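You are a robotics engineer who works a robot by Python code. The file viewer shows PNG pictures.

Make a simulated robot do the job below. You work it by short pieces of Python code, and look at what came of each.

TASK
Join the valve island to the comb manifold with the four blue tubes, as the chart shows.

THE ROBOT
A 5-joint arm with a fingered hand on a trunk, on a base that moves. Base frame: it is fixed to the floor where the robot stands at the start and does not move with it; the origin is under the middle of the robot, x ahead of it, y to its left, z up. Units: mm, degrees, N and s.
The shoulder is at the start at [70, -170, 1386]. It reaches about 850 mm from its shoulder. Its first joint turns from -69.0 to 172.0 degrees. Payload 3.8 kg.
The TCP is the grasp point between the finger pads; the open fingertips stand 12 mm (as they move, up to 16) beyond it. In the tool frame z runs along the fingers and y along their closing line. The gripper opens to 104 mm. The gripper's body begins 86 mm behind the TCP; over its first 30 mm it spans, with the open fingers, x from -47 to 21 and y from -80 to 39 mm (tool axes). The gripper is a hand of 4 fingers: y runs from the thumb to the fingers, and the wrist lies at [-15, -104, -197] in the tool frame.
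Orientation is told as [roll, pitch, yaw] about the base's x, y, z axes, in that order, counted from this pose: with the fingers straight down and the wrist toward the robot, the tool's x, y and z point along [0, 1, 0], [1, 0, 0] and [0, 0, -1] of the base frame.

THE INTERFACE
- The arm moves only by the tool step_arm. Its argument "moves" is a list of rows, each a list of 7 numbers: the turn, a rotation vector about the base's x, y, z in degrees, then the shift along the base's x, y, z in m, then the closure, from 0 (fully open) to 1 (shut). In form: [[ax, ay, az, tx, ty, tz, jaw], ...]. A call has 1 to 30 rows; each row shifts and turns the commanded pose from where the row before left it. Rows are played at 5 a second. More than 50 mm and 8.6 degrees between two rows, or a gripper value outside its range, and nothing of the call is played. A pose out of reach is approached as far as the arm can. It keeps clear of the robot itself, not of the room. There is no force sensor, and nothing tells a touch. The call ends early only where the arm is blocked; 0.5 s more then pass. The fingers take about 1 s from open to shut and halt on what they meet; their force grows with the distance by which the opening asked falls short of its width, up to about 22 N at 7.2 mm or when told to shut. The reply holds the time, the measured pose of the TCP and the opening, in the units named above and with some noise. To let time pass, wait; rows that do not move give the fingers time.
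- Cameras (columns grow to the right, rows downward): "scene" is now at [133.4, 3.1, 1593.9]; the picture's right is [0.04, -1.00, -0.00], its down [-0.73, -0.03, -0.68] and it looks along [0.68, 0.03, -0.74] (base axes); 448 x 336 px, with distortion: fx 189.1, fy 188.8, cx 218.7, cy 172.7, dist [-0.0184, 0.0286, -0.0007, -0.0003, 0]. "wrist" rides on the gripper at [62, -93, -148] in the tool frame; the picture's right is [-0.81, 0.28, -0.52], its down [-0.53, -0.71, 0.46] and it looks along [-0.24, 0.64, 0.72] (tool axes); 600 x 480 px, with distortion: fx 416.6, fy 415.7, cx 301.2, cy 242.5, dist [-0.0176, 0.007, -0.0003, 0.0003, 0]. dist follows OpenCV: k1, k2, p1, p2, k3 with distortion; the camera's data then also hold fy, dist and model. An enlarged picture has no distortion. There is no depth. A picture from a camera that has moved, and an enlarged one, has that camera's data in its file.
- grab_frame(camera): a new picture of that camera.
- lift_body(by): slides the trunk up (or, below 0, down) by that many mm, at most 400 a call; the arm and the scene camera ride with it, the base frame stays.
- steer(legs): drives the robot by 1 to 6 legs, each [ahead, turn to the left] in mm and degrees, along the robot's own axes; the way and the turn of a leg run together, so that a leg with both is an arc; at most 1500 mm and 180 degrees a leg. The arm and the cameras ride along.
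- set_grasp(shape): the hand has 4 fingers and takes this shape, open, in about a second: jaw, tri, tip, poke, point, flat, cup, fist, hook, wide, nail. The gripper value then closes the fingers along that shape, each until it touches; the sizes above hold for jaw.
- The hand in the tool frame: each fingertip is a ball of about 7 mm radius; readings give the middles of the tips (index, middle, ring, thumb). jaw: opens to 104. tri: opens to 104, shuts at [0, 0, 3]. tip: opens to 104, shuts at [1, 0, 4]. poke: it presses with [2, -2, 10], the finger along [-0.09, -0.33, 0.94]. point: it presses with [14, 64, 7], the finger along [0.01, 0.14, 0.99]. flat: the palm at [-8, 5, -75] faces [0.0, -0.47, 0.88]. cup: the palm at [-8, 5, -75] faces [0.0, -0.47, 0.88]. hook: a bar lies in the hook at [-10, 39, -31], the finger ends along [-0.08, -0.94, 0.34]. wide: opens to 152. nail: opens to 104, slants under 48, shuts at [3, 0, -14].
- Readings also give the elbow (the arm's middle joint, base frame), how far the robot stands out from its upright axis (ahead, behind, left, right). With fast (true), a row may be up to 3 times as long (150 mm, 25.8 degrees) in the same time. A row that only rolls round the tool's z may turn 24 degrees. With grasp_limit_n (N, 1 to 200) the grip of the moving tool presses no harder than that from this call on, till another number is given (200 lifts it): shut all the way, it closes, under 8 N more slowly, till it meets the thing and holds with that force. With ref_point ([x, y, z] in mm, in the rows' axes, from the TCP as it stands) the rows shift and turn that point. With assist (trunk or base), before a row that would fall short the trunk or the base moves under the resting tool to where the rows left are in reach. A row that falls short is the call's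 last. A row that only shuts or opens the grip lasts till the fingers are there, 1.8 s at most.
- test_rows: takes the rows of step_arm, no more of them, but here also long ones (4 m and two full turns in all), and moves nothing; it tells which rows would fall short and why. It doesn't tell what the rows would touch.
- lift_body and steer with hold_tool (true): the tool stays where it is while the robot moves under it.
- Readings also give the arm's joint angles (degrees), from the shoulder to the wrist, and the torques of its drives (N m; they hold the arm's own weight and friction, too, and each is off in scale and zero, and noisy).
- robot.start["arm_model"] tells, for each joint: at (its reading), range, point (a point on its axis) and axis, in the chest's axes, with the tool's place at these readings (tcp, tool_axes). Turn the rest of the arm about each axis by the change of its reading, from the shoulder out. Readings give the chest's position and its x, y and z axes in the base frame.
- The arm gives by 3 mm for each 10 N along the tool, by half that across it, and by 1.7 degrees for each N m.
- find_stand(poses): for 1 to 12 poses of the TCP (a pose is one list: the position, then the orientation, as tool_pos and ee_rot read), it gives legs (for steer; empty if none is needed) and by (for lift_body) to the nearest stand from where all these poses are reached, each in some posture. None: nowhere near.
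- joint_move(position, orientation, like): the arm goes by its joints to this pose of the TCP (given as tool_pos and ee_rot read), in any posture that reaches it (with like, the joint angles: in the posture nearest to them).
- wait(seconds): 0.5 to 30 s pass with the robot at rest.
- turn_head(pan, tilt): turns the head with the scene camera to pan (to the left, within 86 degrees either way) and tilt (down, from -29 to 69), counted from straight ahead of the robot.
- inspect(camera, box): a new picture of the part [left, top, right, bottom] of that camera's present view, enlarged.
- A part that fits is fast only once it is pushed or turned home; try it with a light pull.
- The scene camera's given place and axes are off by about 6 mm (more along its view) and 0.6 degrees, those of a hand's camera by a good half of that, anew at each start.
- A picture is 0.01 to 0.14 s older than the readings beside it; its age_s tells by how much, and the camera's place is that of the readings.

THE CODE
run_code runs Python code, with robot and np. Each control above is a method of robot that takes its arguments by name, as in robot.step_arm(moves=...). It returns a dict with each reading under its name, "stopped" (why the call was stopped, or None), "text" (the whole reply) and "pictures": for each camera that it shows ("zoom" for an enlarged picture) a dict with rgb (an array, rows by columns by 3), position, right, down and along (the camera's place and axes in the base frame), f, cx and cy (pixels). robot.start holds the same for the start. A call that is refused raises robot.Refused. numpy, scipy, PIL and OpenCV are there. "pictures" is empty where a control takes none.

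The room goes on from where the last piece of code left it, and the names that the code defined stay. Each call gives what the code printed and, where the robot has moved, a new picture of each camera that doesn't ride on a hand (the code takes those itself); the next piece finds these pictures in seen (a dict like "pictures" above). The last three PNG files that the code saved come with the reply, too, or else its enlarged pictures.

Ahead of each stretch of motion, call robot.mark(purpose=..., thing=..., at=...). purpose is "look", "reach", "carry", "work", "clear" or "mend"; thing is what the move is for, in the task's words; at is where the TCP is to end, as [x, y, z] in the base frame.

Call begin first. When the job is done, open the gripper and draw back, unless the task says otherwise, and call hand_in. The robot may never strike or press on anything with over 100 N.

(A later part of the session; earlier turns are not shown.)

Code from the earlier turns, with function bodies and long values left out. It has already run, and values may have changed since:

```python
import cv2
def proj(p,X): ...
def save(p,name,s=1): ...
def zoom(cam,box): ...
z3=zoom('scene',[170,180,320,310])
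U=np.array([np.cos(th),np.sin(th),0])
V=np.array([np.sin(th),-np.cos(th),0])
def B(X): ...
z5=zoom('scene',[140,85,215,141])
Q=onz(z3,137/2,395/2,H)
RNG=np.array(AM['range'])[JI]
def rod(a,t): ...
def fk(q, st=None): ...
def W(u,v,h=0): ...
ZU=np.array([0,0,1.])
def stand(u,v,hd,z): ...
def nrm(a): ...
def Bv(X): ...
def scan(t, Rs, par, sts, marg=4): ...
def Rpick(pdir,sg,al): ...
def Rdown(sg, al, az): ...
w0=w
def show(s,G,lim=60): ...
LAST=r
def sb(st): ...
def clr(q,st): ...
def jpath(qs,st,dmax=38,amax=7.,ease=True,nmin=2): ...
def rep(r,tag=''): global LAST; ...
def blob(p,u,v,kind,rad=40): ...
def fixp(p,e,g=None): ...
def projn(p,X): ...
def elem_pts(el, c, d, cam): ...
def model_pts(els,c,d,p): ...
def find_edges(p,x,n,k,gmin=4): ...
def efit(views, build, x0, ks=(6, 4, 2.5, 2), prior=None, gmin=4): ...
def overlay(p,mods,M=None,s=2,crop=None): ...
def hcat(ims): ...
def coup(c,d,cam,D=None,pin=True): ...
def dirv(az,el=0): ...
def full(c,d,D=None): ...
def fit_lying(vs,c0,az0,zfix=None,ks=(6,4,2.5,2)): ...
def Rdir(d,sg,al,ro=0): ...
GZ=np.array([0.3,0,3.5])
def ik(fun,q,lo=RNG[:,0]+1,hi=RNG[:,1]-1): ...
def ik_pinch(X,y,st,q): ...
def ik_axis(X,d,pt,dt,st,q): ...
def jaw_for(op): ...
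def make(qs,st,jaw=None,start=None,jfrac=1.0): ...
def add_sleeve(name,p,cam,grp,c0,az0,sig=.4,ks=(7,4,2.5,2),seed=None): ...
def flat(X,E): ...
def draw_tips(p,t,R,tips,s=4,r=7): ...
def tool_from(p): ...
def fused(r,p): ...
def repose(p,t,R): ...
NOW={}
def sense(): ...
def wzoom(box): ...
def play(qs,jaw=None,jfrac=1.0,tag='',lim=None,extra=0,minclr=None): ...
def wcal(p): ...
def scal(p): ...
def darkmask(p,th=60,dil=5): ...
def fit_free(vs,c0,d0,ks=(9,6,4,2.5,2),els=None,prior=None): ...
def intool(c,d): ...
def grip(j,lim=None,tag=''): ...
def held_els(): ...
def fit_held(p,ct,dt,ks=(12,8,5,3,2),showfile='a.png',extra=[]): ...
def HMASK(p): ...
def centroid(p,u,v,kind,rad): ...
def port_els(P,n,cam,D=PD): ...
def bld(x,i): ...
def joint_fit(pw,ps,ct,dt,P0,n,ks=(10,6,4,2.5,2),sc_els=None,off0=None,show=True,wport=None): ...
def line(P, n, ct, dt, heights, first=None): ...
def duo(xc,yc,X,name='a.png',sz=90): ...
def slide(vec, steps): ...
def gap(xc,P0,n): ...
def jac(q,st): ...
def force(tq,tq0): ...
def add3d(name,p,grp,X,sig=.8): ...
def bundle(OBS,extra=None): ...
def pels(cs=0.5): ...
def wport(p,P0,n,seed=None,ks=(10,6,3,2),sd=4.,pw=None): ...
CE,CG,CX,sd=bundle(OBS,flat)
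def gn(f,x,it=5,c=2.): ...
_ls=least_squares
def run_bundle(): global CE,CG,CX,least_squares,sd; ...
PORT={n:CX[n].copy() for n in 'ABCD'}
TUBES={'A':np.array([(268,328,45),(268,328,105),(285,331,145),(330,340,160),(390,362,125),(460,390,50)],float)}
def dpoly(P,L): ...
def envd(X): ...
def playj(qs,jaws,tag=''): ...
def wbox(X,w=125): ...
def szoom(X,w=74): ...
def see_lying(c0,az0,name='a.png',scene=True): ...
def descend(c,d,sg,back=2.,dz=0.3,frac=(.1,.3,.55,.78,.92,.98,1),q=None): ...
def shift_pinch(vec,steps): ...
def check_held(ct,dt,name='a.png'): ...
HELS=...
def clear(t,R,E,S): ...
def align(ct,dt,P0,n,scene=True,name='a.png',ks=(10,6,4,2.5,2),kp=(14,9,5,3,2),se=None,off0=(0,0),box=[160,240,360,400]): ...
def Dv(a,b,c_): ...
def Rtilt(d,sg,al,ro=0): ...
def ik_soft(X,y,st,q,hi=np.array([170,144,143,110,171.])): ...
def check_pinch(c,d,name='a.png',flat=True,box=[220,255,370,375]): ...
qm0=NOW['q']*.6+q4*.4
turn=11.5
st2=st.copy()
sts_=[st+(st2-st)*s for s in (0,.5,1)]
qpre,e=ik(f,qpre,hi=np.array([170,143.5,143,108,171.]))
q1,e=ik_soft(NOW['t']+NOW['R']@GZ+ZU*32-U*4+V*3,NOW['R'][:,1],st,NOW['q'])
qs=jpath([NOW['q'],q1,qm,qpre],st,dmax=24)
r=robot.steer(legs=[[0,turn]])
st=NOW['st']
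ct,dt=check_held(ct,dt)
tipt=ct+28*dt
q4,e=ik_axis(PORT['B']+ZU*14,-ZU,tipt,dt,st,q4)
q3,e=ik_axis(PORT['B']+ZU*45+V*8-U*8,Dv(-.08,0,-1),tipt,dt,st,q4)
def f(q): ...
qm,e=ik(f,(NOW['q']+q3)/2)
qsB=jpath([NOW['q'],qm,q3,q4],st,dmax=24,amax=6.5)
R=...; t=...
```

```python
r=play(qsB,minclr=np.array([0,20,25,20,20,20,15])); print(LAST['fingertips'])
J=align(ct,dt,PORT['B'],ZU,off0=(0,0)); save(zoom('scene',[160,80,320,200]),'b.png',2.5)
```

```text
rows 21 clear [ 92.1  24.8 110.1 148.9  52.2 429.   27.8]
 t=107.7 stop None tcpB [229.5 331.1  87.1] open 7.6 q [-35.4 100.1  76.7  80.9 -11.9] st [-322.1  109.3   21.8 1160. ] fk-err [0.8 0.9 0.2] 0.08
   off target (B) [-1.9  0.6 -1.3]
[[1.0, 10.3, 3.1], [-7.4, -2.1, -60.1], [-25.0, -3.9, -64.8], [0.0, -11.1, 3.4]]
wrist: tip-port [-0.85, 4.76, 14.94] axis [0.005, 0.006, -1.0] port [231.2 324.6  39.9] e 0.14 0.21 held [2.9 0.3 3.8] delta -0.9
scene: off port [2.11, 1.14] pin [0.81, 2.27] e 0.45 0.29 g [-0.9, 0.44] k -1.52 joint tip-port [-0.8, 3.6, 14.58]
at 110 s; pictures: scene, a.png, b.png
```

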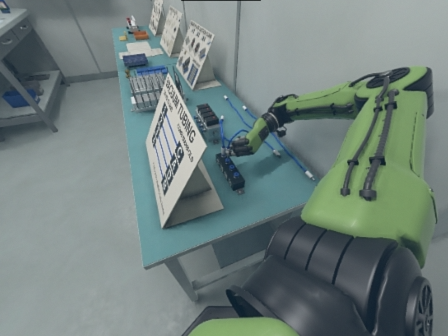

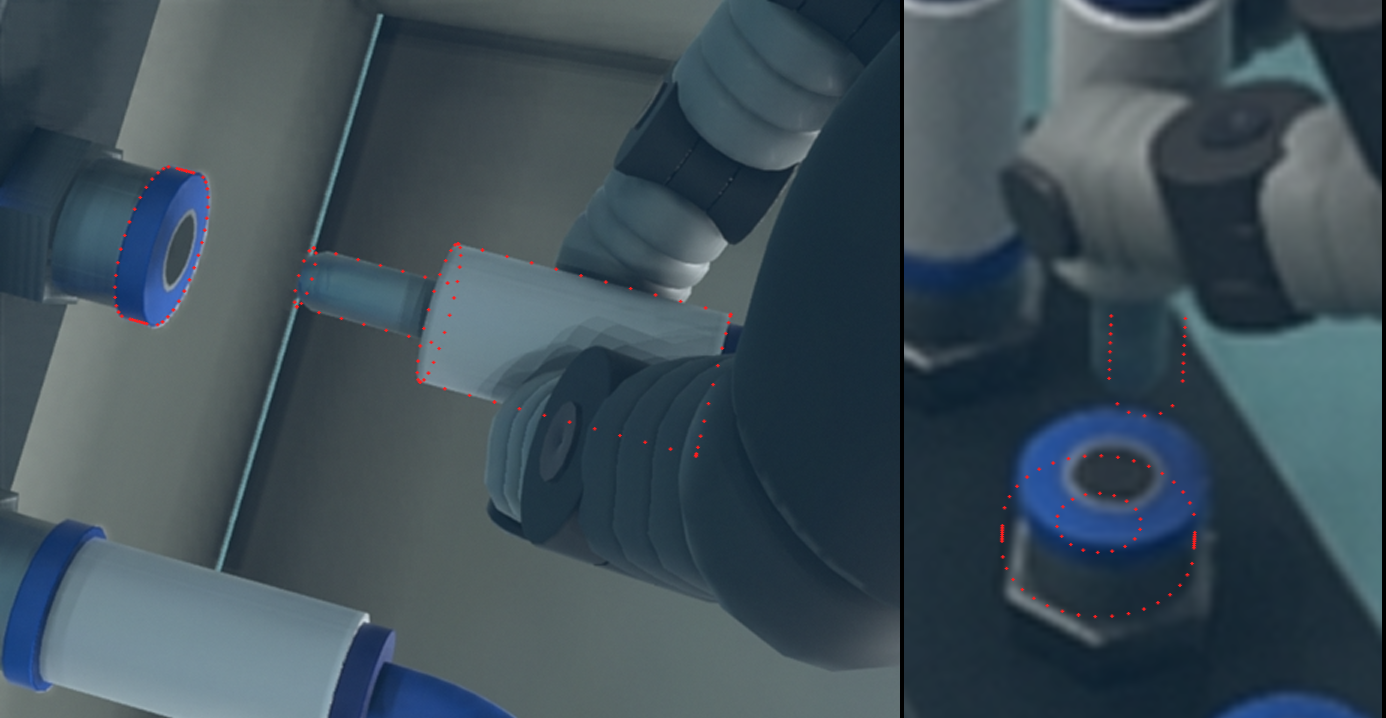

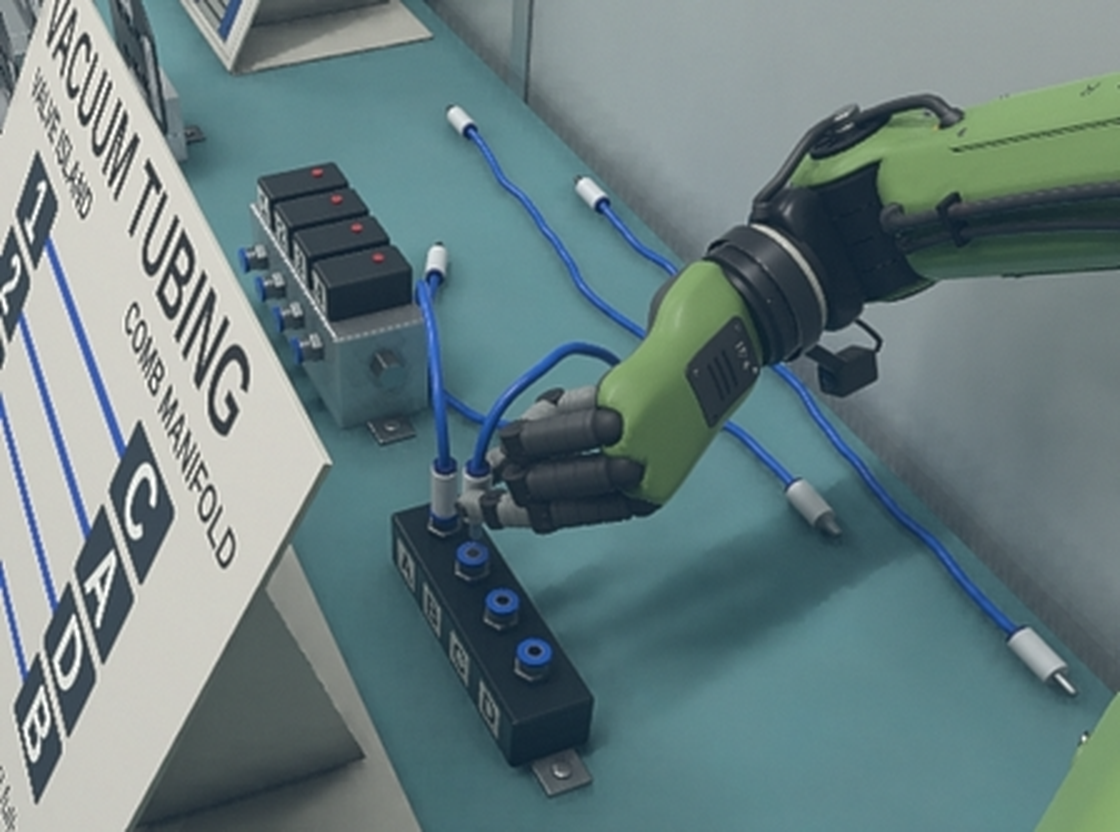

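```python
def pel2(R,cs):
    e=pels(cs); return [(a[0],R)+a[2:] for a in e]
def align(ct,dt,P0,n,name='a.png',se=None,box=[160,240,360,400],scene=True,kw=(10,6,4,2.5,2),sport=None,wportels=None,Rs=.12,off0=None):
    xc=wzoom(box); pw=wcal(xc); pw['mask']=HMASK(pw); c0=NOW['t']+NOW['R']@ct; d0=NOW['R']@dt
    c1,d1,M,e=fit_free([pw],c0,d0,kw,els=HELS,prior=lambda a,b:np.r_[(a-c0)*.15,(b-d0)*10])
    csw=nrm(pw['position']-P0)@n; wel=(lambda R:wportels(R)) if wportels else (lambda R:pel2(R,csw))
    dep=(P0-pw['position'])@pw['along']
    Pw,M2,e2=efit([pw],lambda x,i:(wel(RP),x,n),P0,ks=(16,10,6,3,2),prior=lambda x:[((x-pw['position'])@pw['along']-dep)/3])
    print('wrist: tip-port',Bv(Q+c1+28*d1-Pw).round(2).tolist(),'port',B(Pw),'e %.2f %.2f'%(e,e2))
    P=Pw; ims=[]
    if scene:
        ps=scal(szoom(P0)); R_,D_=ps['right'],ps['down']; cs=nrm(ps['position']-P0)@n
        sp=sport or (pel2(RP,cs)+([('rim',3.5,0,0,340,18)] if cs>.3 else []))
        o,M3,e3=efit([ps],lambda x,i:(sp,P0+R_*x[0]+D_*x[1],n),[0,0] if off0 is None else off0,ks=(4,3,2,1.5),prior=lambda x:x*.05)
        o=o+np.array([(P0-Pw)@R_,(P0-Pw)@D_])
        se=se or [('side',3,19,26,8),('side',7,-13,-8,6),('rim',7,-14,-60,60,7)]
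        oc,M4,e4=efit([ps],lambda x,i:(se,c1+R_*x[0]+D_*x[1],d1),o,ks=(5,3,2),gmin=2,prior=lambda x:(x-o)*.1)
        a=nrm(np.cross(d1,[.3,.5,.8])); b=np.cross(d1,a); ry=nrm(Pw-pw['position']); g=np.array([ry@R_,ry@D_]); k=(o-oc)@g/(g@g)
        un=lambda x:(x[:3],nrm(d1+a*x[3]/50+b*x[4]/50),x[5:8],x[8],R_*x[9]+D_*x[10])
        def bld(x,i):
            c,d,P,R,of=un(x); return [(HELS,c,d),(wel(R),P,n),(se,c+of,d),(sp,P+of,n)][i]
        ps2=dict(ps,wt=1.5,ks=.7)
        x,MM,ee=efit([pw,pw,ps2,ps2],bld,np.r_[c1,0,0,Pw+ry*k,RP*(1+k/190),oc],ks=(3,2.5,2),gmin=2,prior=lambda x:np.r_[(x[8]-RP)/Rs*.5,x[9:11]*.05,(x[:3]-c1)*.3,x[3:5]*.2])
        c1,d1,P,Rp,of=un(x); print('joint: R %.2f'%Rp,'scene off',x[9:11].round(1).tolist(),'k %.1f e %.2f'%(k,ee),[int(m[1].sum()) for m in MM])
        ims=[overlay(ps,[bld(x,3),bld(x,2)],None,7,718)[:,120:598]]
    else: Rp=RP
    a,b=intool(c1,d1); sg=np.sign(b[0]); tip=c1+28*d1
    print('=> tip-port',Bv(Q+tip-P).round(2).tolist(),'axis',Bv(Q+d1).round(3).tolist(),'port',B(P),'held',a,'delta %.1f'%((a-GZ)@np.array([-b[2]*sg,0,b[0]*sg])))
    save(hcat([overlay(pw,[(wel(Rp),P,n),full(c1,d1)],None,1.5)]+ims),name); return dict(ct=a,dt=b,Pj=P,tip=tip,pic=xc)
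RP=7.88
J=align(ct,dt,PORT['B'],ZU)
```

```text
wrist: tip-port [-1.98, 1.77, 13.58] port [231.2 327.2  40.7] e 0.17 0.17
joint: R 7.80 scene off [-0.6, -0.8] k -1.2 e 0.18 [55, 50, 30, 58]
=> tip-port [-1.92, -0.06, 13.12] axis [-0.033, -0.021, -0.999] port [231.1 328.8  41.2] held [3.4 0.4 3.9] delta -1.1
at 110 s; pictures: a.png
```

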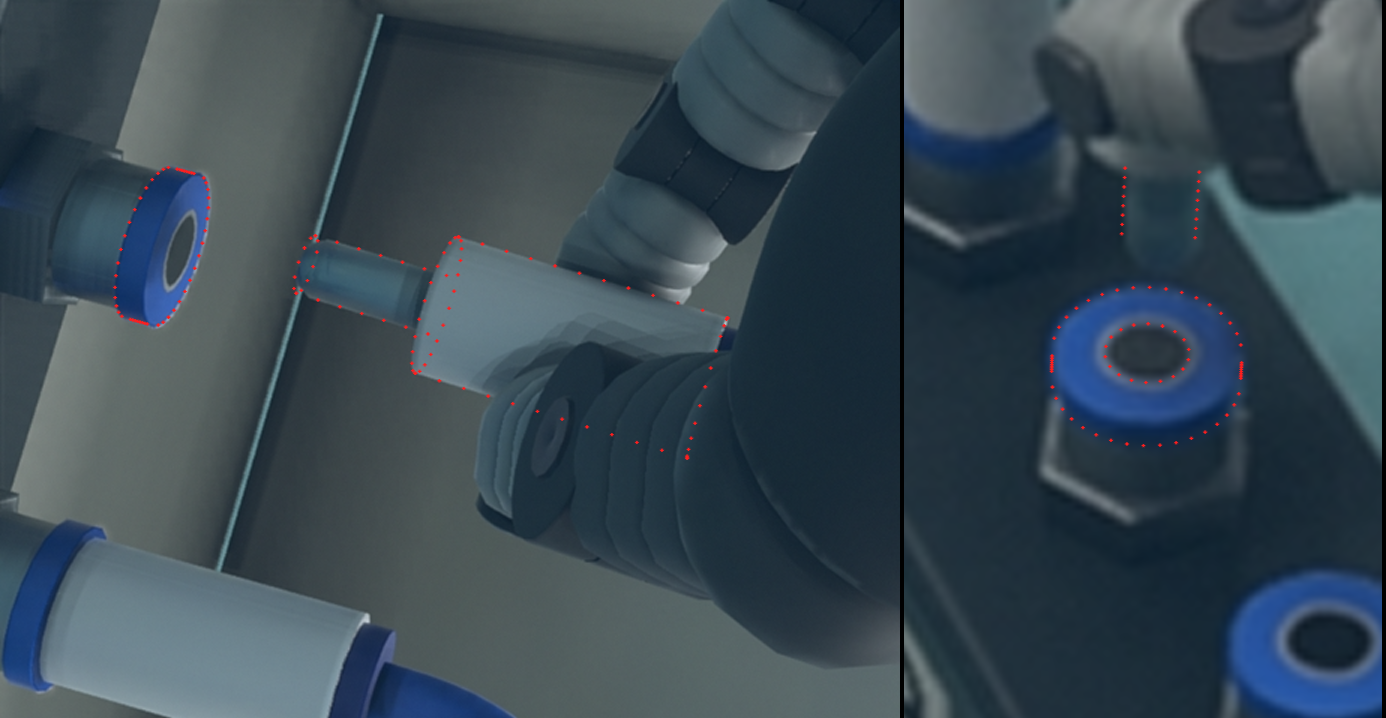

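```python
RP=7.8; ct,dt=J['ct'],J['dt']
r=play(line(J['Pj'],ZU,ct,dt,[10,5.5,3,2.2],first=2)); TQ0=LAST['joint torques']; print(LAST['fingertips'][::3])
J=align(ct,dt,PORT['B'],ZU,se=[('side',7,-13,-8,8),('rim',7,-14,-60,60,7)],kw=(5,3,2),sport=[('rim',7.8,-3,-80,80,17),('side',7.8,-2.4,-.6,8),('rim',3.5,0,-70,70,9)],wportels=lambda R:[('rim',R,0,-75,75,11),('rim',R,-3,-70,70,11),('side',R,-2.4,-.6,12)])
```

```text
rows 4 clear [ 83.3  31.1 119.3 148.6  39.  512.8  42.2]
 t=111.5 stop None tcpB [231.3 330.4  77.4] open 7.6 q [-36.8 100.4  77.4  78.7 -14.6] st [-322.1  109.2   21.8 1160. ] fk-err [ 0.1  1.  -0.2] 0.19
   off target (B) [ 0.6 -0.5  1.2]
[[1.0, 10.3, 3.1], [0.6, -11.8, 2.3]]
wrist: tip-port [0.56, -0.68, 3.01] port [231.7 328.8  41.3] e 0.11 0.11
joint: R 7.80 scene off [-0.1, -1.7] k 0.4 e 0.28 [55, 46, 21, 42]
=> tip-port [0.55, -0.32, 3.08] axis [0.003, 0.009, -1.0] port [231.7 328.6  41.3] held [3.4 0.5 4.1] delta -0.9
at 111 s; pictures: scene, a.png
```

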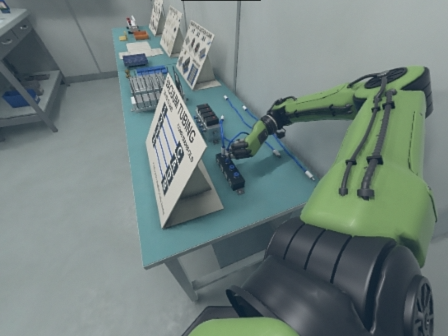

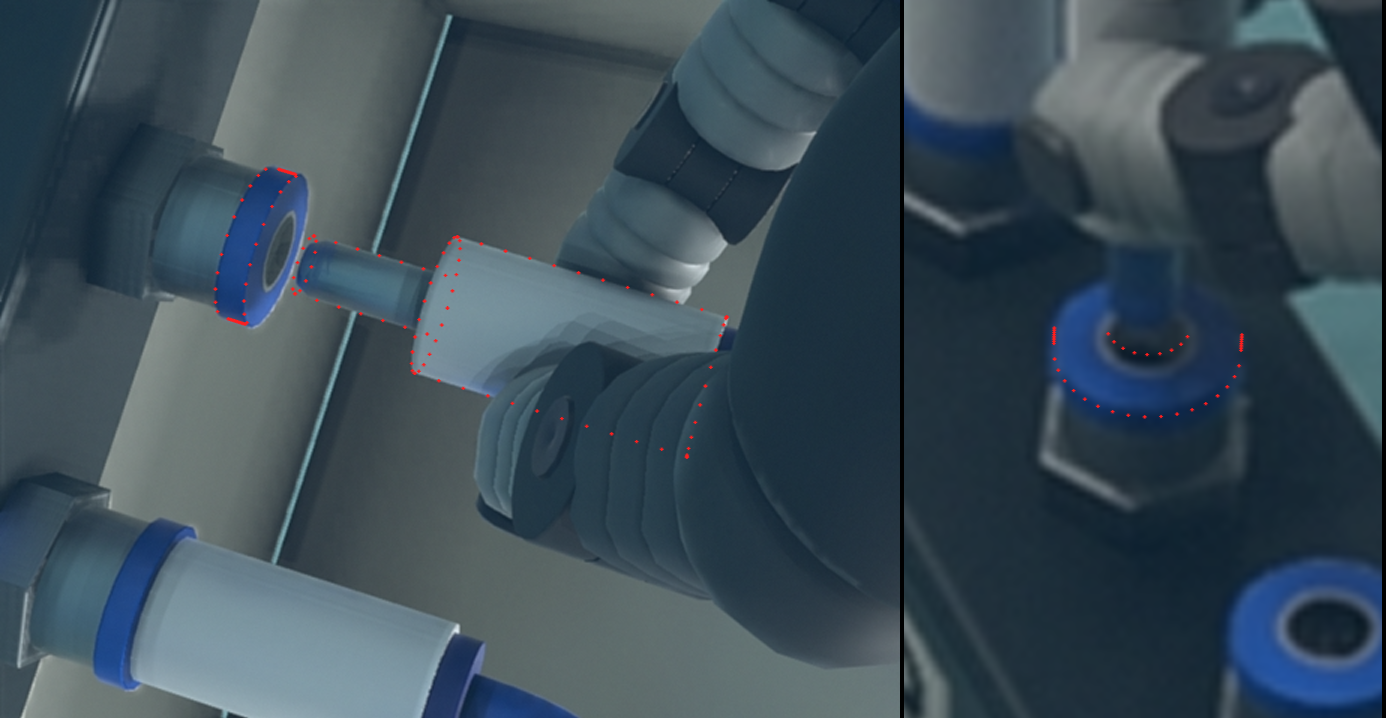

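```python
ct,dt=J['ct'],J['dt']
robot.mark(purpose='work',thing='press the coupling into comb port B',at=[float(x) for x in NOW['t']-19*ZU])
def seatpic(X,name='a.png',g0=None):
    u,v=proj(wcal(NOW['w']),X); g=wzoom([int(u-37),int(v-30),int(u+38),int(v+30)]); xc=wzoom([160,240,360,400]); save(hcat([xc['rgb'],g['rgb']]),name); return g
r=play(line(J['Pj'],ZU,ct,dt,[1.5,-.5,-3,-5.5],first=1)); F=force(LAST['joint torques'],TQ0); print(F,LAST['fingertips'][::3]); seatpic(J['Pj'],'a.png')
if F[2]<6.5:
    r=play(slide(-ZU,[3.5,7,10,12.5,14.5,15.5]),extra=1); print(force(LAST['joint torques'],TQ0),LAST['fingertips'][::3]); seatpic(J['Pj'],'b.png')
```

```text
rows 4 clear [ 73.9  27.8 115.2 149.2  31.4 513.7  43. ]
 t=112.7 stop None tcpB [230.6 330.9  69.2] open 7.6 q [-36.8  98.8  78.2  76.7 -14.8] st [-323.7  111.1   21.8 1160.5] fk-err [-0.1 -0.5 -0. ] 0.14
   off target (B) [-0.6 -0.2  0.9]
[-1.1  0.2  3.3] [[1.0, 10.3, 3.1], [0.6, -11.8, 2.3]]
rows 7 clear [ 58.8  22.  106.9 151.6  16.3 516.2  44.3]
 t=114.5 stop None tcpB [230.2 330.8  57.5] open 7.6 q [-37.2  97.2  79.1  73.8 -14.7] st [-325.7  109.3   21.8 1160.9] fk-err [-1.2 -0.3 -0.5] 0.10
   off target (B) [-0.8  0.3  3.1]
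[-1.2  1.2 10.7] [[1.0, 10.3, 3.1], [-2.1, -10.6, 1.7]]
at 115 s; pictures: scene, a.png, b.png
```

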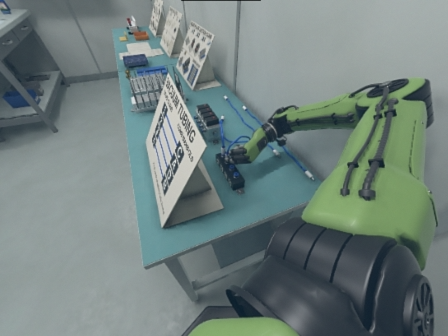

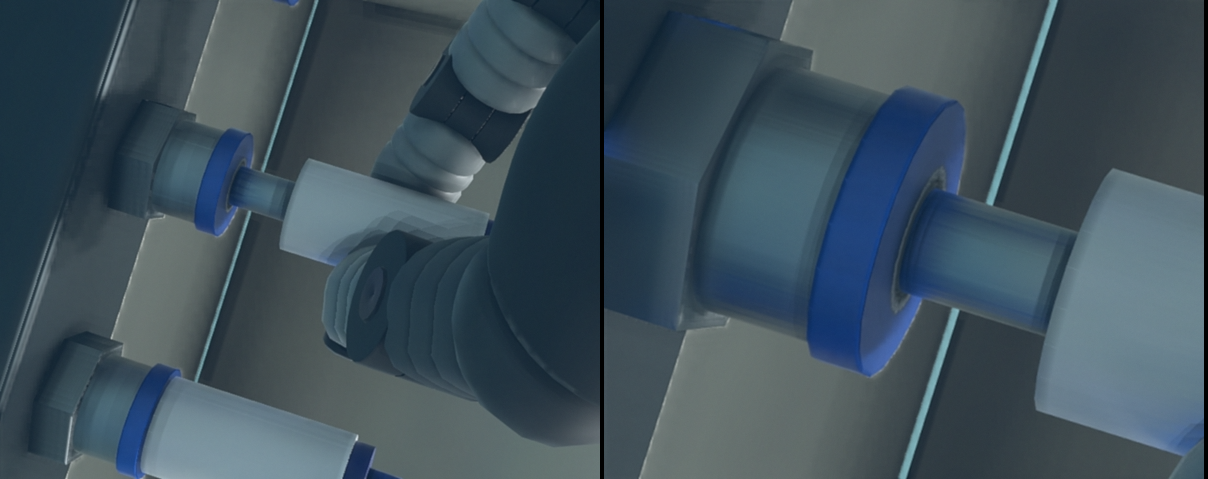

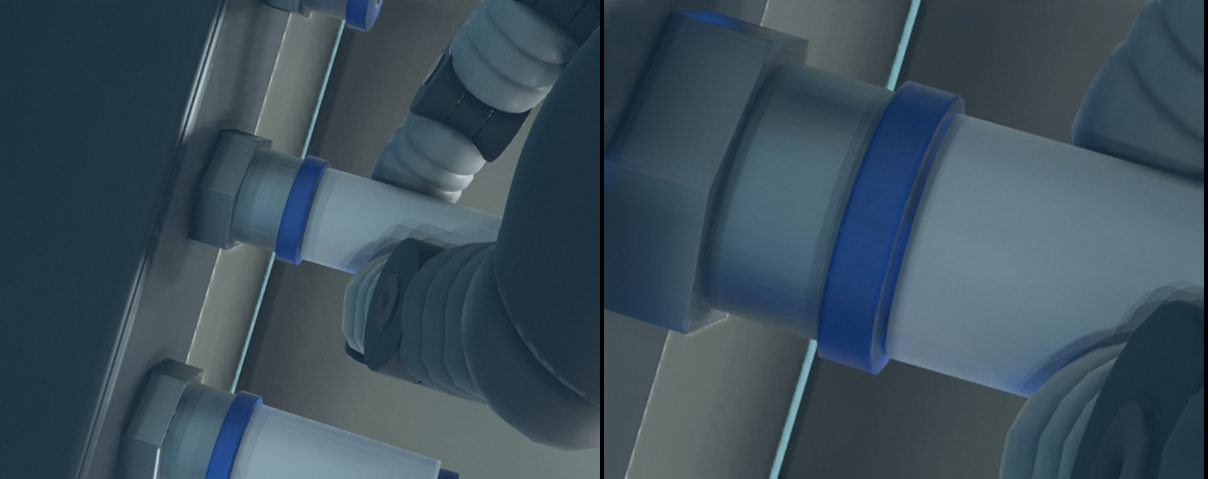

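```python
r=play(slide(-ZU,[1.5,2.6]),extra=1); print(force(LAST['joint torques'],TQ0),LAST['fingertips'][::3]); ga=seatpic(J['Pj'],'a.png')
robot.mark(purpose='work',thing='light pull on the coupling in comb port B',at=[float(x) for x in NOW['t']+5*ZU])
r=play(slide(ZU,[4,8,10.5]),extra=1); print(force(LAST['joint torques'],TQ0),LAST['fingertips'][::3]); gb=seatpic(J['Pj'],'a.png'); save(hcat([ga['rgb'],gb['rgb']]),'a.png')
save(zoom('scene',[160,80,320,200]),'b.png',2.5)
```

```text
rows 3 clear [ 59.6  23.5 107.3 154.8  17.1 519.4  46.3]
 t=115.2 stop None tcpB [229.9 330.9  57.6] open 8.1 q [-37.2  96.9  79.2  73.5 -15. ] st [-324.1  109.3   21.8 1160.9] fk-err [ 0.5  0.6 -1.9] 0.10
   off target (B) [ 1.2 -0.1  2. ]
[-0.9  0.  14.6] [[1.1, 11.1, 3.8], [-2.1, -10.6, 1.7]]
rows 4 clear [ 64.7  24.5 110.2 151.4  22.7 516.   44.4]
 t=116.1 stop None tcpB [231.6 332.2  60. ] open 7.9 q [-37.3  98.   78.7  75.  -14.9] st [-322.   110.4   21.8 1159.6] fk-err [-0.1  0.9 -0.2] 0.18
   off target (B) [ 0.9  0.9 -7. ]
[-0.7  0.3 -1.3] [[0.8, 10.2, 4.2], [0.6, -12.4, 2.2]]
at 116 s; pictures: scene, a.png, b.png
```

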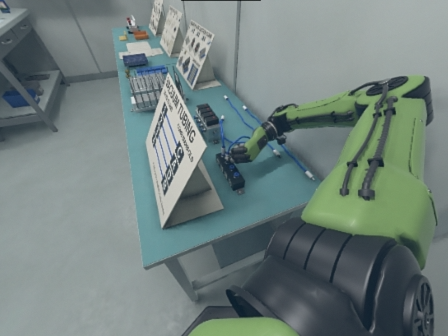

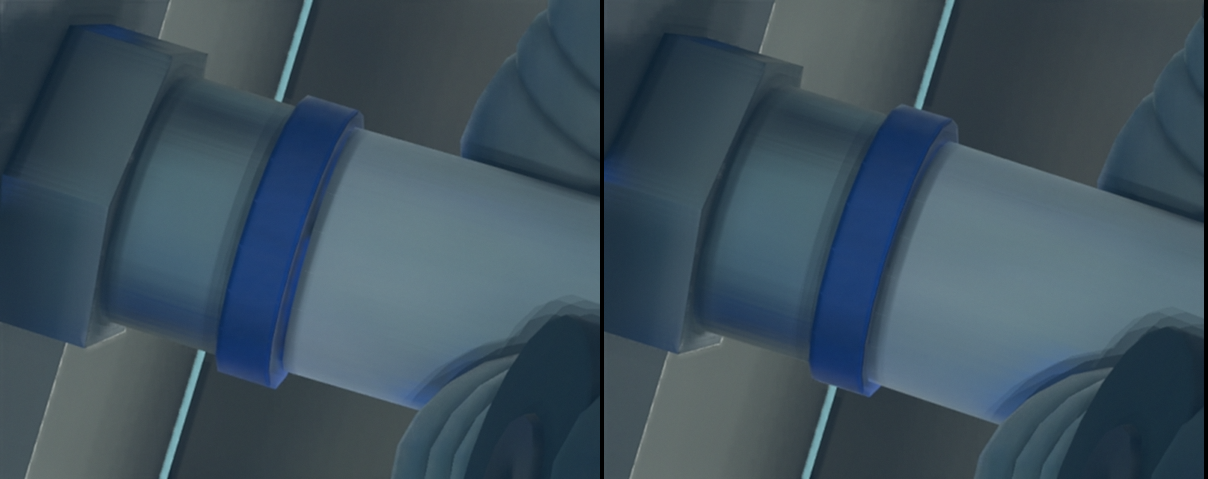

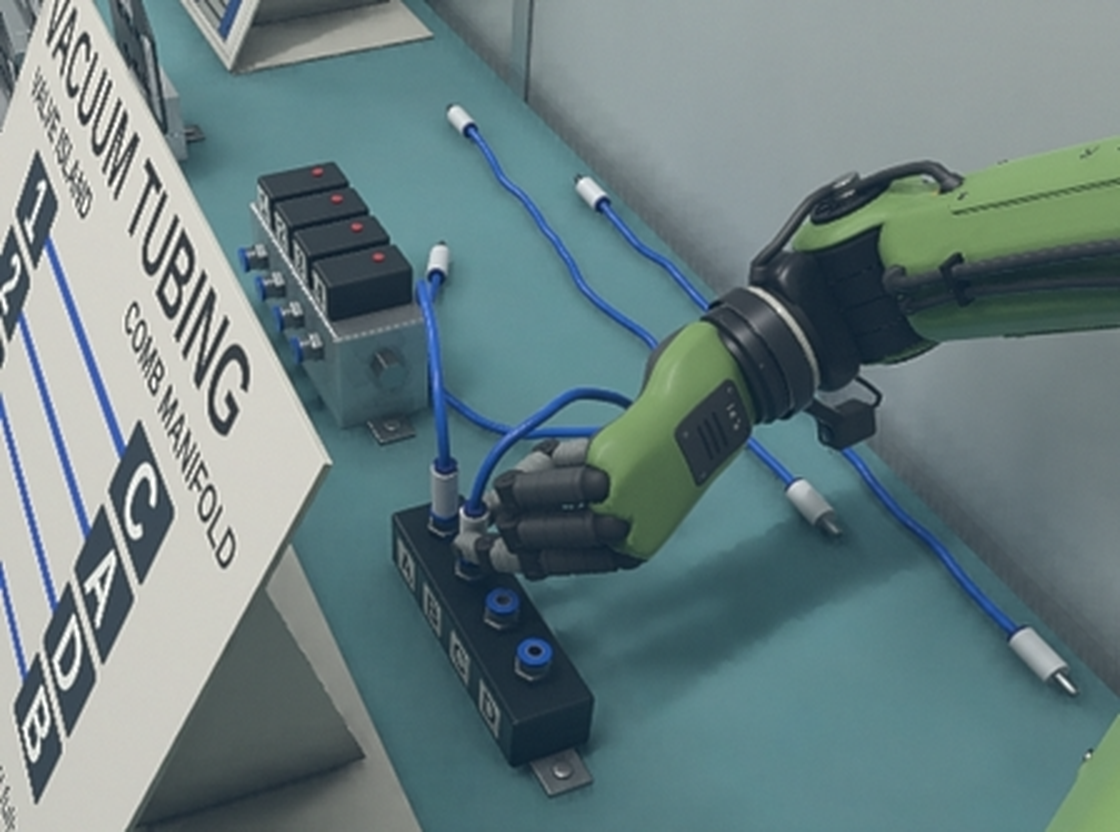

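```python
p3=fixp(z3,CE['s'],CG['S0']); pw0=fixp(w0,CE['w'],CG['w0'])
a=cv2.resize(z3['rgb'][160:333,260:420],None,fx=5,fy=5,interpolation=cv2.INTER_CUBIC); b=cv2.resize(w0['rgb'][307:480,60:200],None,fx=5,fy=5,interpolation=cv2.INTER_CUBIC)
def boost(im): im=im.astype(float); lo,hi=np.percentile(im,[1,99]); return np.clip((im-lo)/(hi-lo)*255,0,255).astype(np.uint8)
a=boost(a).copy();b=boost(b).copy()
for img,p,o in ((a,p3,(260,160)),(b,pw0,(60,307))):
    for v,z,col in ((610,0,(255,0,0)),(620,0,(0,255,0)),(630,0,(0,0,255)),(620,100,(255,255,0)),(634,100,(255,0,255))):
        for u in range(-450,60,25):
            X=W(u,v); X[2]=z; x=(proj(p,X)-o+.5)*5; cv2.circle(img,(int(x[0]),int(x[1])),2,col,-1)
save(hcat([a,b]),'a.png')
S=robot.grab_frame(camera='scene')['pictures']['scene']; zw=zoom('scene',[215,60,289,116]); save(zw,'b.png',2); save(z5,'c.png',1)
```

```text
at 116 s; pictures: a.png, b.png, c.png
```

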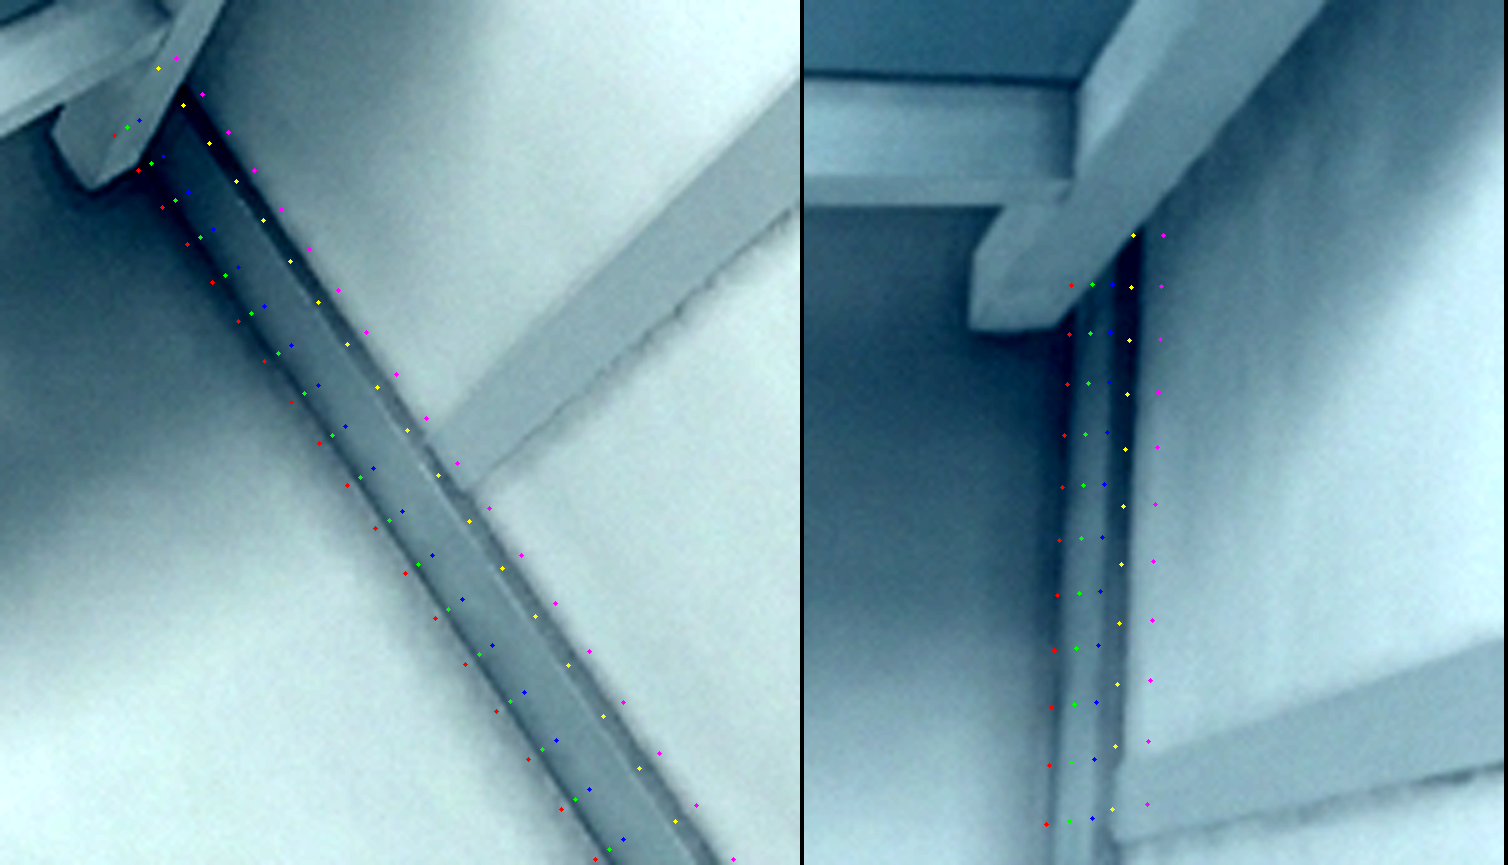

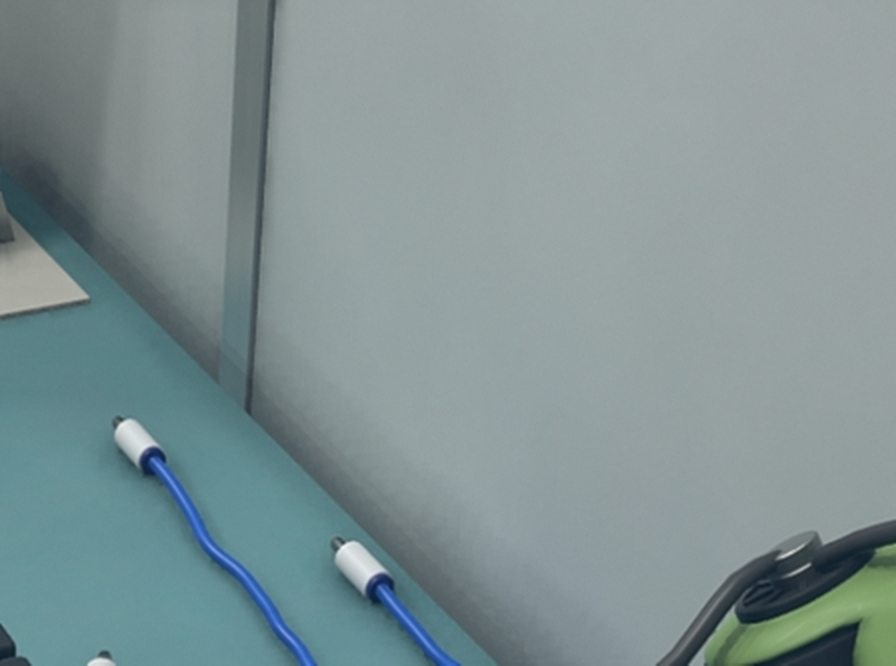

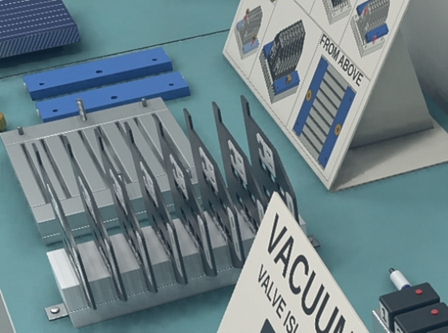

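```python
WALL=625.
TUBES['B']=np.array([(232,328,45),(232,328,100),(240,345,132),(270,395,135),(300,445,80),(325,455,15),(380,410,-6),(450,405,-6)],float)
sbn=sb(NOW['st']); als=np.arange(14,48,2.)
grid=[(sbn[0],sbn[1],hd,z) for hd in range(18,46,4) for z in range(1200,1490,50)]
GE=np.array(grid,float); stE=np.array([stand(*g) for g in grid])
s=scan(CX['t3n']+[0,0,2],np.array([Rpick(-U,-1,a) for a in als]),als,stE); print('t3'); show(s[s[:,7]>0],GE)
s=scan(CX['t4n']+[0,0,4],np.array([rod(U,np.radians(-16))@Rpick(-U,-1,a) for a in als]),als,stE); print('t4 rolled'); show(s[s[:,7]>0],GE)
s=scan(W(100,535,0),np.array([Rpick(-U,-1,a) for a in als]),als,stE); print('t4 moved'); show(s[s[:,7]>0],GE)
azs=np.arange(-30,151,4.)
for n in 'C':
    s=scan(PORT[n]+[0,0,18],np.array([Rdown(-1,30,a) for a in azs]),azs,stE); print(n); show(s[s[:,7]>-5],GE)
```

```text
t3
    [-322  110   18 1250] par 17 [  25   44   67 -110   77] clr 21(6) elb [ -8 432 179]
    [-322  110   22 1300] par 22 [  24   44   54 -103   77] clr 21(6) elb [ 13 410 228]
    [-322  110   22 1350] par 17 [ 22  41  49 -93  83] clr 21(6) elb [  5 401 265]
    [-322  110   26 1300] par 28 [  26   46   44 -102   73] clr 12(6) elb [ 40 394 242]
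    [-322  110   26 1350] par 23 [ 25  43  38 -92  79] clr 22(6) elb [ 37 383 280]
    [-322  110   26 1400] par 17 [ 24  41  32 -80  85] clr 21(6) elb [ 30 374 318]
    [-322  110   30 1250] par 37 [  28   51   41 -110   65] clr 4(6) elb [ 65 388 217]
    [-322  110   30 1300] par 33 [  28   48   34 -100   70] clr 9(6) elb [ 65 376 256]
    [-322  110   30 1350] par 28 [ 28  46  27 -89  76] clr 19(6) elb [ 65 363 296]
t4 rolled
    [-322  110   22 1350] par 26 [  -6   45   75 -109   94] clr 10(1) elb [-99 463 249]
    [-322  110   26 1350] par 38 [  -1   45   61 -111   87] clr 8(1) elb [-57 438 251]
    [-322  110   26 1400] par 27 [ -6  43  62 -99  98] clr 10(1) elb [-81 437 289]
    [-322  110   30 1400] par 37 [  0  43  47 -99  90] clr 8(1) elb [-36 407 291]
    [-322  110   30 1450] par 23 [ -7  40  51 -87 104] clr 10(1) elb [-69 413 329]
    [-322  110   34 1400] par 43 [  4  43  33 -96  86] clr 7(1) elb [  1 377 296]
    [-322  110   34 1450] par 32 [  1  40  33 -85  97] clr 9(1) elb [-17 374 332]
t4 moved
    [-322  110   18 1400] par 31 [   7   36   63 -104   82] clr 33(0) elb [-80 421 272]
    [-322  110   18 1450] par 21 [  4  34  60 -91  90] clr 34(0) elb [-99 416 311]
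    [-322  110   22 1400] par 39 [  11   38   51 -104   77] clr 24(6) elb [-44 403 281]
    [-322  110   22 1450] par 32 [  9  35  46 -92  84] clr 33(0) elb [-52 394 321]
    [-322  110   26 1450] par 38 [ 14  36  33 -90  80] clr 24(6) elb [-12 372 332]
C
    [-322  110   18 1350] par 68 [-31  52  95   6 118] clr 22(1) elb [-199  528  293]
    [-322  110   18 1400] par 61 [-26  41  88   5 110] clr 25(4) elb [-218  487  296]
    [-322  110   18 1450] par 57 [-21  33  78   9 104] clr 25(4) elb [-218  447  312]
    [-322  110   22 1200] par 116 [-37  88  81  55 131] clr 1(1) elb [-50 549 315]
    [-322  110   22 1300] par 92 [-37  69  87  30 126] clr -4(1) elb [-119  554  327]
    [-322  110   22 1350] par 79 [-34  57  88  20 120] clr 15(1) elb [-159  535  321]
    [-322  110   22 1400] par 69 [-29  46  84  15 114] clr 26(4) elb [-186  501  320]
    [-322  110   22 1450] par 63 [-24  37  74  16 108] clr 25(4) elb [-194  461  330]
    [-322  110   26 1200] par 124 [-40  89  74  66 128] clr -0(6) elb [-19 529 317]
    [-322  110   26 1250] par 113 [-40  81  77  55 126] clr 7(6) elb [-48 538 330]
    [-322  110   26 1300] par 101 [-39  71  80  43 124] clr 9(1) elb [-84 541 337]
    [-322  110   26 1350] par 88 [-36  61  80  32 121] clr 19(1) elb [-122  531  339]
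    [-322  110   26 1400] par 77 [-32  50  78  25 116] clr 26(4) elb [-153  505  338]
    [-322  110   26 1450] par 70 [-26  40  70  24 110] clr 26(4) elb [-168  468  345]
    [-322  110   30 1200] par 131 [-42  89  68  75 124] clr -4(6) elb [  9 507 317]
    [-322  110   30 1250] par 120 [-42  81  70  64 124] clr 2(6) elb [-20 519 332]
    [-322  110   30 1300] par 108 [-41  72  73  53 123] clr 9(6) elb [-54 525 343]
    [-322  110   30 1350] par 96 [-38  62  73  42 120] clr 17(6) elb [-90 520 348]
    [-322  110   30 1400] par 85 [-34  52  71  35 116] clr 24(6) elb [-122  500  351]
    [-322  110   30 1450] par 76 [-28  43  64  32 112] clr 26(4) elb [-140  468  357]
    [-322  110   34 1250] par 127 [-44  81  64  72 121] clr -2(6) elb [  5 498 332]
    [-322  110   34 1300] par 114 [-43  72  66  62 121] clr 4(6) elb [-28 506 344]
    [-322  110   34 1350] par 102 [-40  63  66  52 119] clr 12(6) elb [-62 505 353]
    [-322  110   34 1400] par 91 [-35  54  64  44 116] clr 19(6) elb [-93 490 359]
    [-322  110   34 1450] par 81 [-30  45  58  40 113] clr 25(4) elb [-114  462  365]
    [-322  110   38 1250] par 132 [-47  80  58  80 119] clr -4(6) elb [ 27 477 329]
    [-322  110   38 1300] par 120 [-44  72  60  70 119] clr 2(6) elb [ -5 487 343]
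    [-322  110   38 1350] par 108 [-41  63  60  60 118] clr 9(6) elb [-39 487 354]
    [-322  110   38 1400] par 96 [-37  54  57  53 116] clr 17(6) elb [-68 476 362]
    [-322  110   38 1450] par 86 [-30  45  51  48 113] clr 22(6) elb [-89 450 370]
    [-322  110   42 1300] par 124 [-46  71  53  77 117] clr -0(6) elb [ 13 467 340]
    [-322  110   42 1350] par 112 [-42  62  53  68 117] clr 7(6) elb [-18 469 352]
    [-322  110   42 1400] par 101 [-37  54  50  60 115] clr 14(6) elb [-46 458 362]
    [-322  110   42 1450] par 91 [-31  46  43  56 113] clr 19(6) elb [-66 433 370]
at 116 s; pictures: none, as the robot has not moved
```

```python
def clrs(Qs,st):
    F=[fk(q,st) for q in Qs]; return clear(np.array([f[0] for f in F]),np.array([f[1] for f in F]),np.array([f[2][2] for f in F]),np.array([f[2][1] for f in F]))
def plan(qa,qb,st,want,n=4,init=None,w=2.,lo=RNG[:,0]+3,hi=RNG[:,1]-3,sub=3,smooth=.25):
    x0=np.array(init) if init is not None else np.linspace(qa,qb,n+2)[1:-1]; n=len(x0)
    ends=np.minimum(np.array(want)[None],1e9)
    def f(x):
        K=np.vstack([qa,x.reshape(n,5),qb]); Qs=np.vstack([np.linspace(a,b,sub,endpoint=False) for a,b in zip(K[:-1],K[1:])])[1:]
        return np.r_[np.diff(K,axis=0).ravel()*smooth,np.diff(K,2,axis=0).ravel()*smooth,np.maximum(ends-clrs(Qs,st),0).ravel()*w/np.sqrt(sub)]
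    s=_ls(f,np.clip(x0,lo+.01,hi-.01).ravel(),bounds=(np.tile(lo,n),np.tile(hi,n)),max_nfev=25)
    return np.vstack([qa,s.x.reshape(n,5),qb])
st=NOW['st'].copy(); hz=nrm(NOW['R'][:,2]*[1,1,0]); print(Bv(Q+hz))
qa,qb=slide(-hz*24+ZU*6,[.4,1.]); print(qb,clr(qb,st))
stH=st.copy(); stH[3]=1325; st3=stH.copy(); st3[2]+=5.5
def f(q):
    cc=np.array([clr(q,s) for s in (st,(st+stH)/2,stH,st3)]); t,R,P=fk(q,st)
    return np.r_[(q-qb)*.25,(B(t)-[165,370,85])*.3,np.maximum(np.array([40,20,40,30,30,30,40])-cc,0).ravel()*2]
qw,e=ik(f,qb); print(qw,B(fk(qw,st)[0]),np.array([clr(qw,s) for s in (st,(st+stH)/2,stH,st3)]).min(0))
qsW=jpath([NOW['q'],qa,qb,qw],st,dmax=22)
for k in qsW: print(k,B(fk(k,st)[0]),clr(k,st))
d=dirv(180.2); y=np.cross(-ZU,-d); c=CX['t3n']
qg,e=ik_pinch(c-2*d+2*ZU,y,st3,[26,45,40,-97,76]); R=fk(qg,st3)[1]; print(qg,e,np.degrees(np.arcsin(R[:,2]@d)),clr(qg,st3))
qh,e=ik_pinch(c-2*d+45*ZU,y,st3,qg); print(qh,e,clr(qh,st3))
K=plan(qw,qh,st3,[45,22,45,40,40,40,25],n=5); qsT=jpath(K,st3,dmax=38)
print(len(qsT))
for k in qsT: print(k,B(fk(k,st3)[0]),clr(k,st3))
```

```text
[ 0.6 -0.8  0. ]
[-40.2 100.   73.6  84.1 -18.8] [ 71.4  20.6 136.  161.1  39.8 526.   34.2]
[-45.2 103.3  69.9 100.9 -15.5] [167.4 363.5  82.9] [ 77.9  20.  114.9 200.2  71.3 499.4  66.4]
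[-38.1  98.6  77.1  78.  -16.1] [227.5 337.5  61.9] [ 67.2  17.1 119.1 153.8  27.2 518.7  19. ]
[-39.9  99.8  73.9  83.4 -18.8] [219.7 350.   65.6] [ 71.   20.2 134.5 159.8  38.4 524.7  32.5]
[-42.  101.2  71.8  89.9 -18.7] [202.7 357.1  70.6] [ 74.   23.3 145.5 172.9  50.9 532.5  47.8]
[-43.8 102.3  70.4  95.8 -17.6] [185.1 361.5  76.6] [ 76.3  19.9 153.7 186.5  62.6 531.5  57.9]
[-44.8 103.   70.   99.5 -16.2] [172.6 363.   81. ] [ 77.5  19.7 158.3 196.1  69.1 530.5  63.8]
[-45.2 103.3  69.9 100.9 -15.5] [167.4 363.5  82.9] [ 77.9  20.  160.2 200.2  71.3 530.   66.4]
[ 26.9  45.6  38.  -97.   74.6] 2.0000000102481334e-06 27.361640609474644 [ 36.   40.3  99.9  66.  128.5 398.1  17.4]
[  27.5   48.    43.4 -105.4   70.3] 2.0000000070447094e-06 [ 78.4  40.3 110.   78.6 152.7 392.1  40.2]
39
[-44.3 102.4  69.8  98.7 -14.6] [197.6 316.3 244.5] [242.6  60.  114.4 234.1 205.5 501.7 111.3]
[-42.6 100.8  69.5  94.2 -12.7] [214.7 319.  237.7] [241.   54.7 114.5 221.8 201.1 506.1 104.7]
[-40.3  98.7  69.1  88.6 -10.3] [236.5 323.7 230.4] [238.5  48.7 113.3 206.9 196.6 507.   97.7]
[-38.1  96.6  68.8  83.   -8. ] [258.6 330.1 224.4] [235.4  43.4 113.9 192.9 192.  491.3  91.9]
[-35.9  94.5  68.4  77.4  -5.6] [280.5 338.  219.5] [231.8  38.8 116.7 180.2 186.4 476.3  86.8]
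[-33.7  92.4  68.1  71.9  -3.3] [301.9 347.5 215.5] [227.7  35.  121.5 169.1 182.  462.2  81. ]
[-31.6  90.4  67.7  66.4  -0.9] [322.5 358.4 212.2] [223.1  31.9 128.2 160.1 178.6 449.3  72. ]
[-29.4  88.4  67.3  60.9   1.4] [341.9 370.6 209.3] [218.1  29.5 136.7 153.1 177.  437.7  63.9]
[-27.3  86.3  67.   55.5   3.7] [359.9 383.7 206.6] [212.7  27.9 146.7 148.1 178.4 426.3  58.1]
[-25.1  84.3  66.6  50.    6. ] [376.4 397.8 203.8] [207.   27.  158.1 141.3 182.3 410.6  58.5]
[-23.   82.3  66.2  44.6   8.2] [391.3 412.4 200.8] [201.2  26.8 169.3 132.4 188.3 396.7  64.8]
[-20.9  80.4  65.9  39.3  10.5] [404.5 427.4 197.3] [195.4  27.4 180.6 126.3 194.6 384.8  73.2]
[-18.8  78.4  65.5  33.9  12.8] [416.  442.7 193.3] [189.6  28.6 192.1 123.  199.8 375.   81.7]
[-16.7  76.5  65.1  28.6  15. ] [425.7 457.8 188.6] [183.9  30.6 201.6 122.3 205.8 366.9  89.9]
[-14.6  74.6  64.7  23.2  17.3] [433.7 472.5 183. ] [178.2  33.3 211.5 123.5 204.4 359.9  97.3]
[-12.5  72.7  64.3  17.9  19.5] [439.9 486.5 176.5] [172.8  36.6 221.8 125.6 195.9 354.9  90.1]
[-10.5  70.8  63.9  12.6  21.8] [444.5 499.8 169.1] [167.6  40.5 229.1 128.4 187.2 349.9  80.6]
[-8.4 69.  63.5  7.2 24. ] [447.5 512.2 160.9] [162.9  45.1 225.1 131.7 178.4 346.8  70.9]
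[-6.4 67.1 63.   1.8 26.3] [449.  523.7 152. ] [158.6  50.2 220.9 135.2 169.7 345.5  61.3]
[-4.3 65.4 62.5 -3.6 28.5] [449.  534.  142.4] [153.   55.8 216.5 137.  161.3 346.1  52. ]
[-2.3 63.6 62.  -9.  30.8] [447.5 542.5 131.8] [143.4  62.  210.4 138.3 152.7 348.2  42.9]
[ -0.3  61.8  61.5 -14.4  33.1] [444.7 549.3 120.4] [133.4  65.4 204.  135.6 144.4 351.5  34.5]
[  1.8  60.1  60.9 -19.9  35.4] [440.5 554.6 108.7] [123.3  58.5 197.4 124.5 136.9 355.8  28. ]
[  3.8  58.4  60.3 -25.4  37.7] [435.1 558.6  97. ] [113.5  52.9 190.8 113.9 130.8 361.1  24.4]
[  5.8  56.9  59.6 -31.   40. ] [428.4 561.8  86. ] [104.6  47.4 183.7 103.8 126.6 367.5  24.4]
[  7.8  55.5  58.9 -36.7  42.4] [420.4 564.7  75.9] [ 96.7  41.1 176.   94.8 124.6 372.8  27.7]
[  9.7  54.2  58.  -42.4  44.7] [410.9 566.2  65.7] [ 88.8  36.2 168.2  86.3 123.4 379.1  32.5]
[ 11.6  52.9  57.1 -48.1  47.1] [399.9 566.2  55.6] [ 81.1  32.8 160.4  78.4 122.8 386.5  37.9]
[ 13.4  51.7  56.1 -53.9  49.5] [387.6 565.3  46.4] [ 74.2  30.8 152.8  71.3 122.8 394.9  39.6]
[ 15.2  50.7  54.9 -59.7  51.8] [374.2 564.1  38.8] [ 68.9  29.4 145.6  65.5 123.9 403.6  35.9]
[ 17.   49.9  53.8 -65.5  54.2] [359.7 563.1  33.8] [ 65.6  28.2 139.3  61.6 126.6 397.3  34.5]
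[ 18.7  49.4  52.5 -71.3  56.6] [344.4 563.1  31.7] [ 65.   26.5 134.1  60.4 131.2 392.1  36.1]
[ 20.3  49.   51.2 -77.1  59. ] [328.1 562.5  31. ] [ 65.4  25.9 129.2  60.8 135.9 388.3  39.4]
[ 21.8  48.7  49.8 -82.8  61.3] [310.9 560.7  31.1] [ 65.3  26.8 124.2  62.1 140.  386.   40. ]
[ 23.3  48.4  48.3 -88.5  63.6] [293.1 557.8  32.5] [ 66.3  29.1 119.8  64.5 143.6 385.1  38. ]
[ 24.8  48.2  46.7 -94.2  65.9] [274.9 553.9  35.3] [ 68.8  32.7 115.9  68.  146.9 385.9  37. ]
[ 26.2  48.   45.1 -99.8  68.1] [256.6 549.2  39.6] [ 72.8  37.5 112.6  72.6 150.  388.2  37.6]
[  27.1   48.    44.  -103.7   69.7] [243.8 545.5  43.7] [ 76.7  39.4 110.7  76.7 152.2 390.7  39.2]
[  27.5   48.    43.4 -105.4   70.3] [238.4 543.8  45.6] [ 78.4  40.3 110.   78.6 152.7 392.1  40.2]
at 116 s; pictures: none, as the robot has not moved
```

```python
JO=jaw_for(24)
r=play(slide(ZU,[1.2,2.]),extra=0); print(force(LAST['joint torques'],TQ0)); gc=seatpic(J['Pj'],'a.png')
robot.mark(purpose='clear',thing='blue tube in comb port B',at=[float(x) for x in fk(qw,st)[0]])
rel=slide(-ZU,[1,2,2]); qa,qb=slide(-hz*24+ZU*4,[.4,1.]); qsW=jpath([rel[-1],qa,qb,qw],st,dmax=22)
r=playj(rel+list(qsW),[.87,JO,JO]+[JO]*len(qsW))
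save(zoom('scene',[160,80,320,200]),'b.png',2.5); save(NOW['w'],'c.png',1.5)
```

```text
rows 2 clear [ 66.5  15.9 112.  150.6  24.  515.2  12.1]
 t=116.9 stop None tcpB [231.9 330.8  61.1] open 7.9 q [-37.3  98.3  78.5  75.5 -15. ] st [-321.6  110.    21.8 1159.9] fk-err [ 0.5 -0.2  0.8] 0.14
   off target (B) [-0.4 -0.5 -0.6]
[ 0.4  0.9 -6.2]
rows 9 clear [ 65.1  16.2 110.7 150.8  22.1 515.5  12.1]
 t=119.2 stop None tcpB [168.9 363.   85. ] open 22.9 q [-44.8 103.3  69.9 100.8 -15.3] st [-322.9  110.2   21.8 1160. ] fk-err [-0.6 -0.2  0.2] 0.13
   off target (B) [ 0.4 -0.2  1.8]
at 119 s; pictures: scene, a.png, b.png, c.png
```

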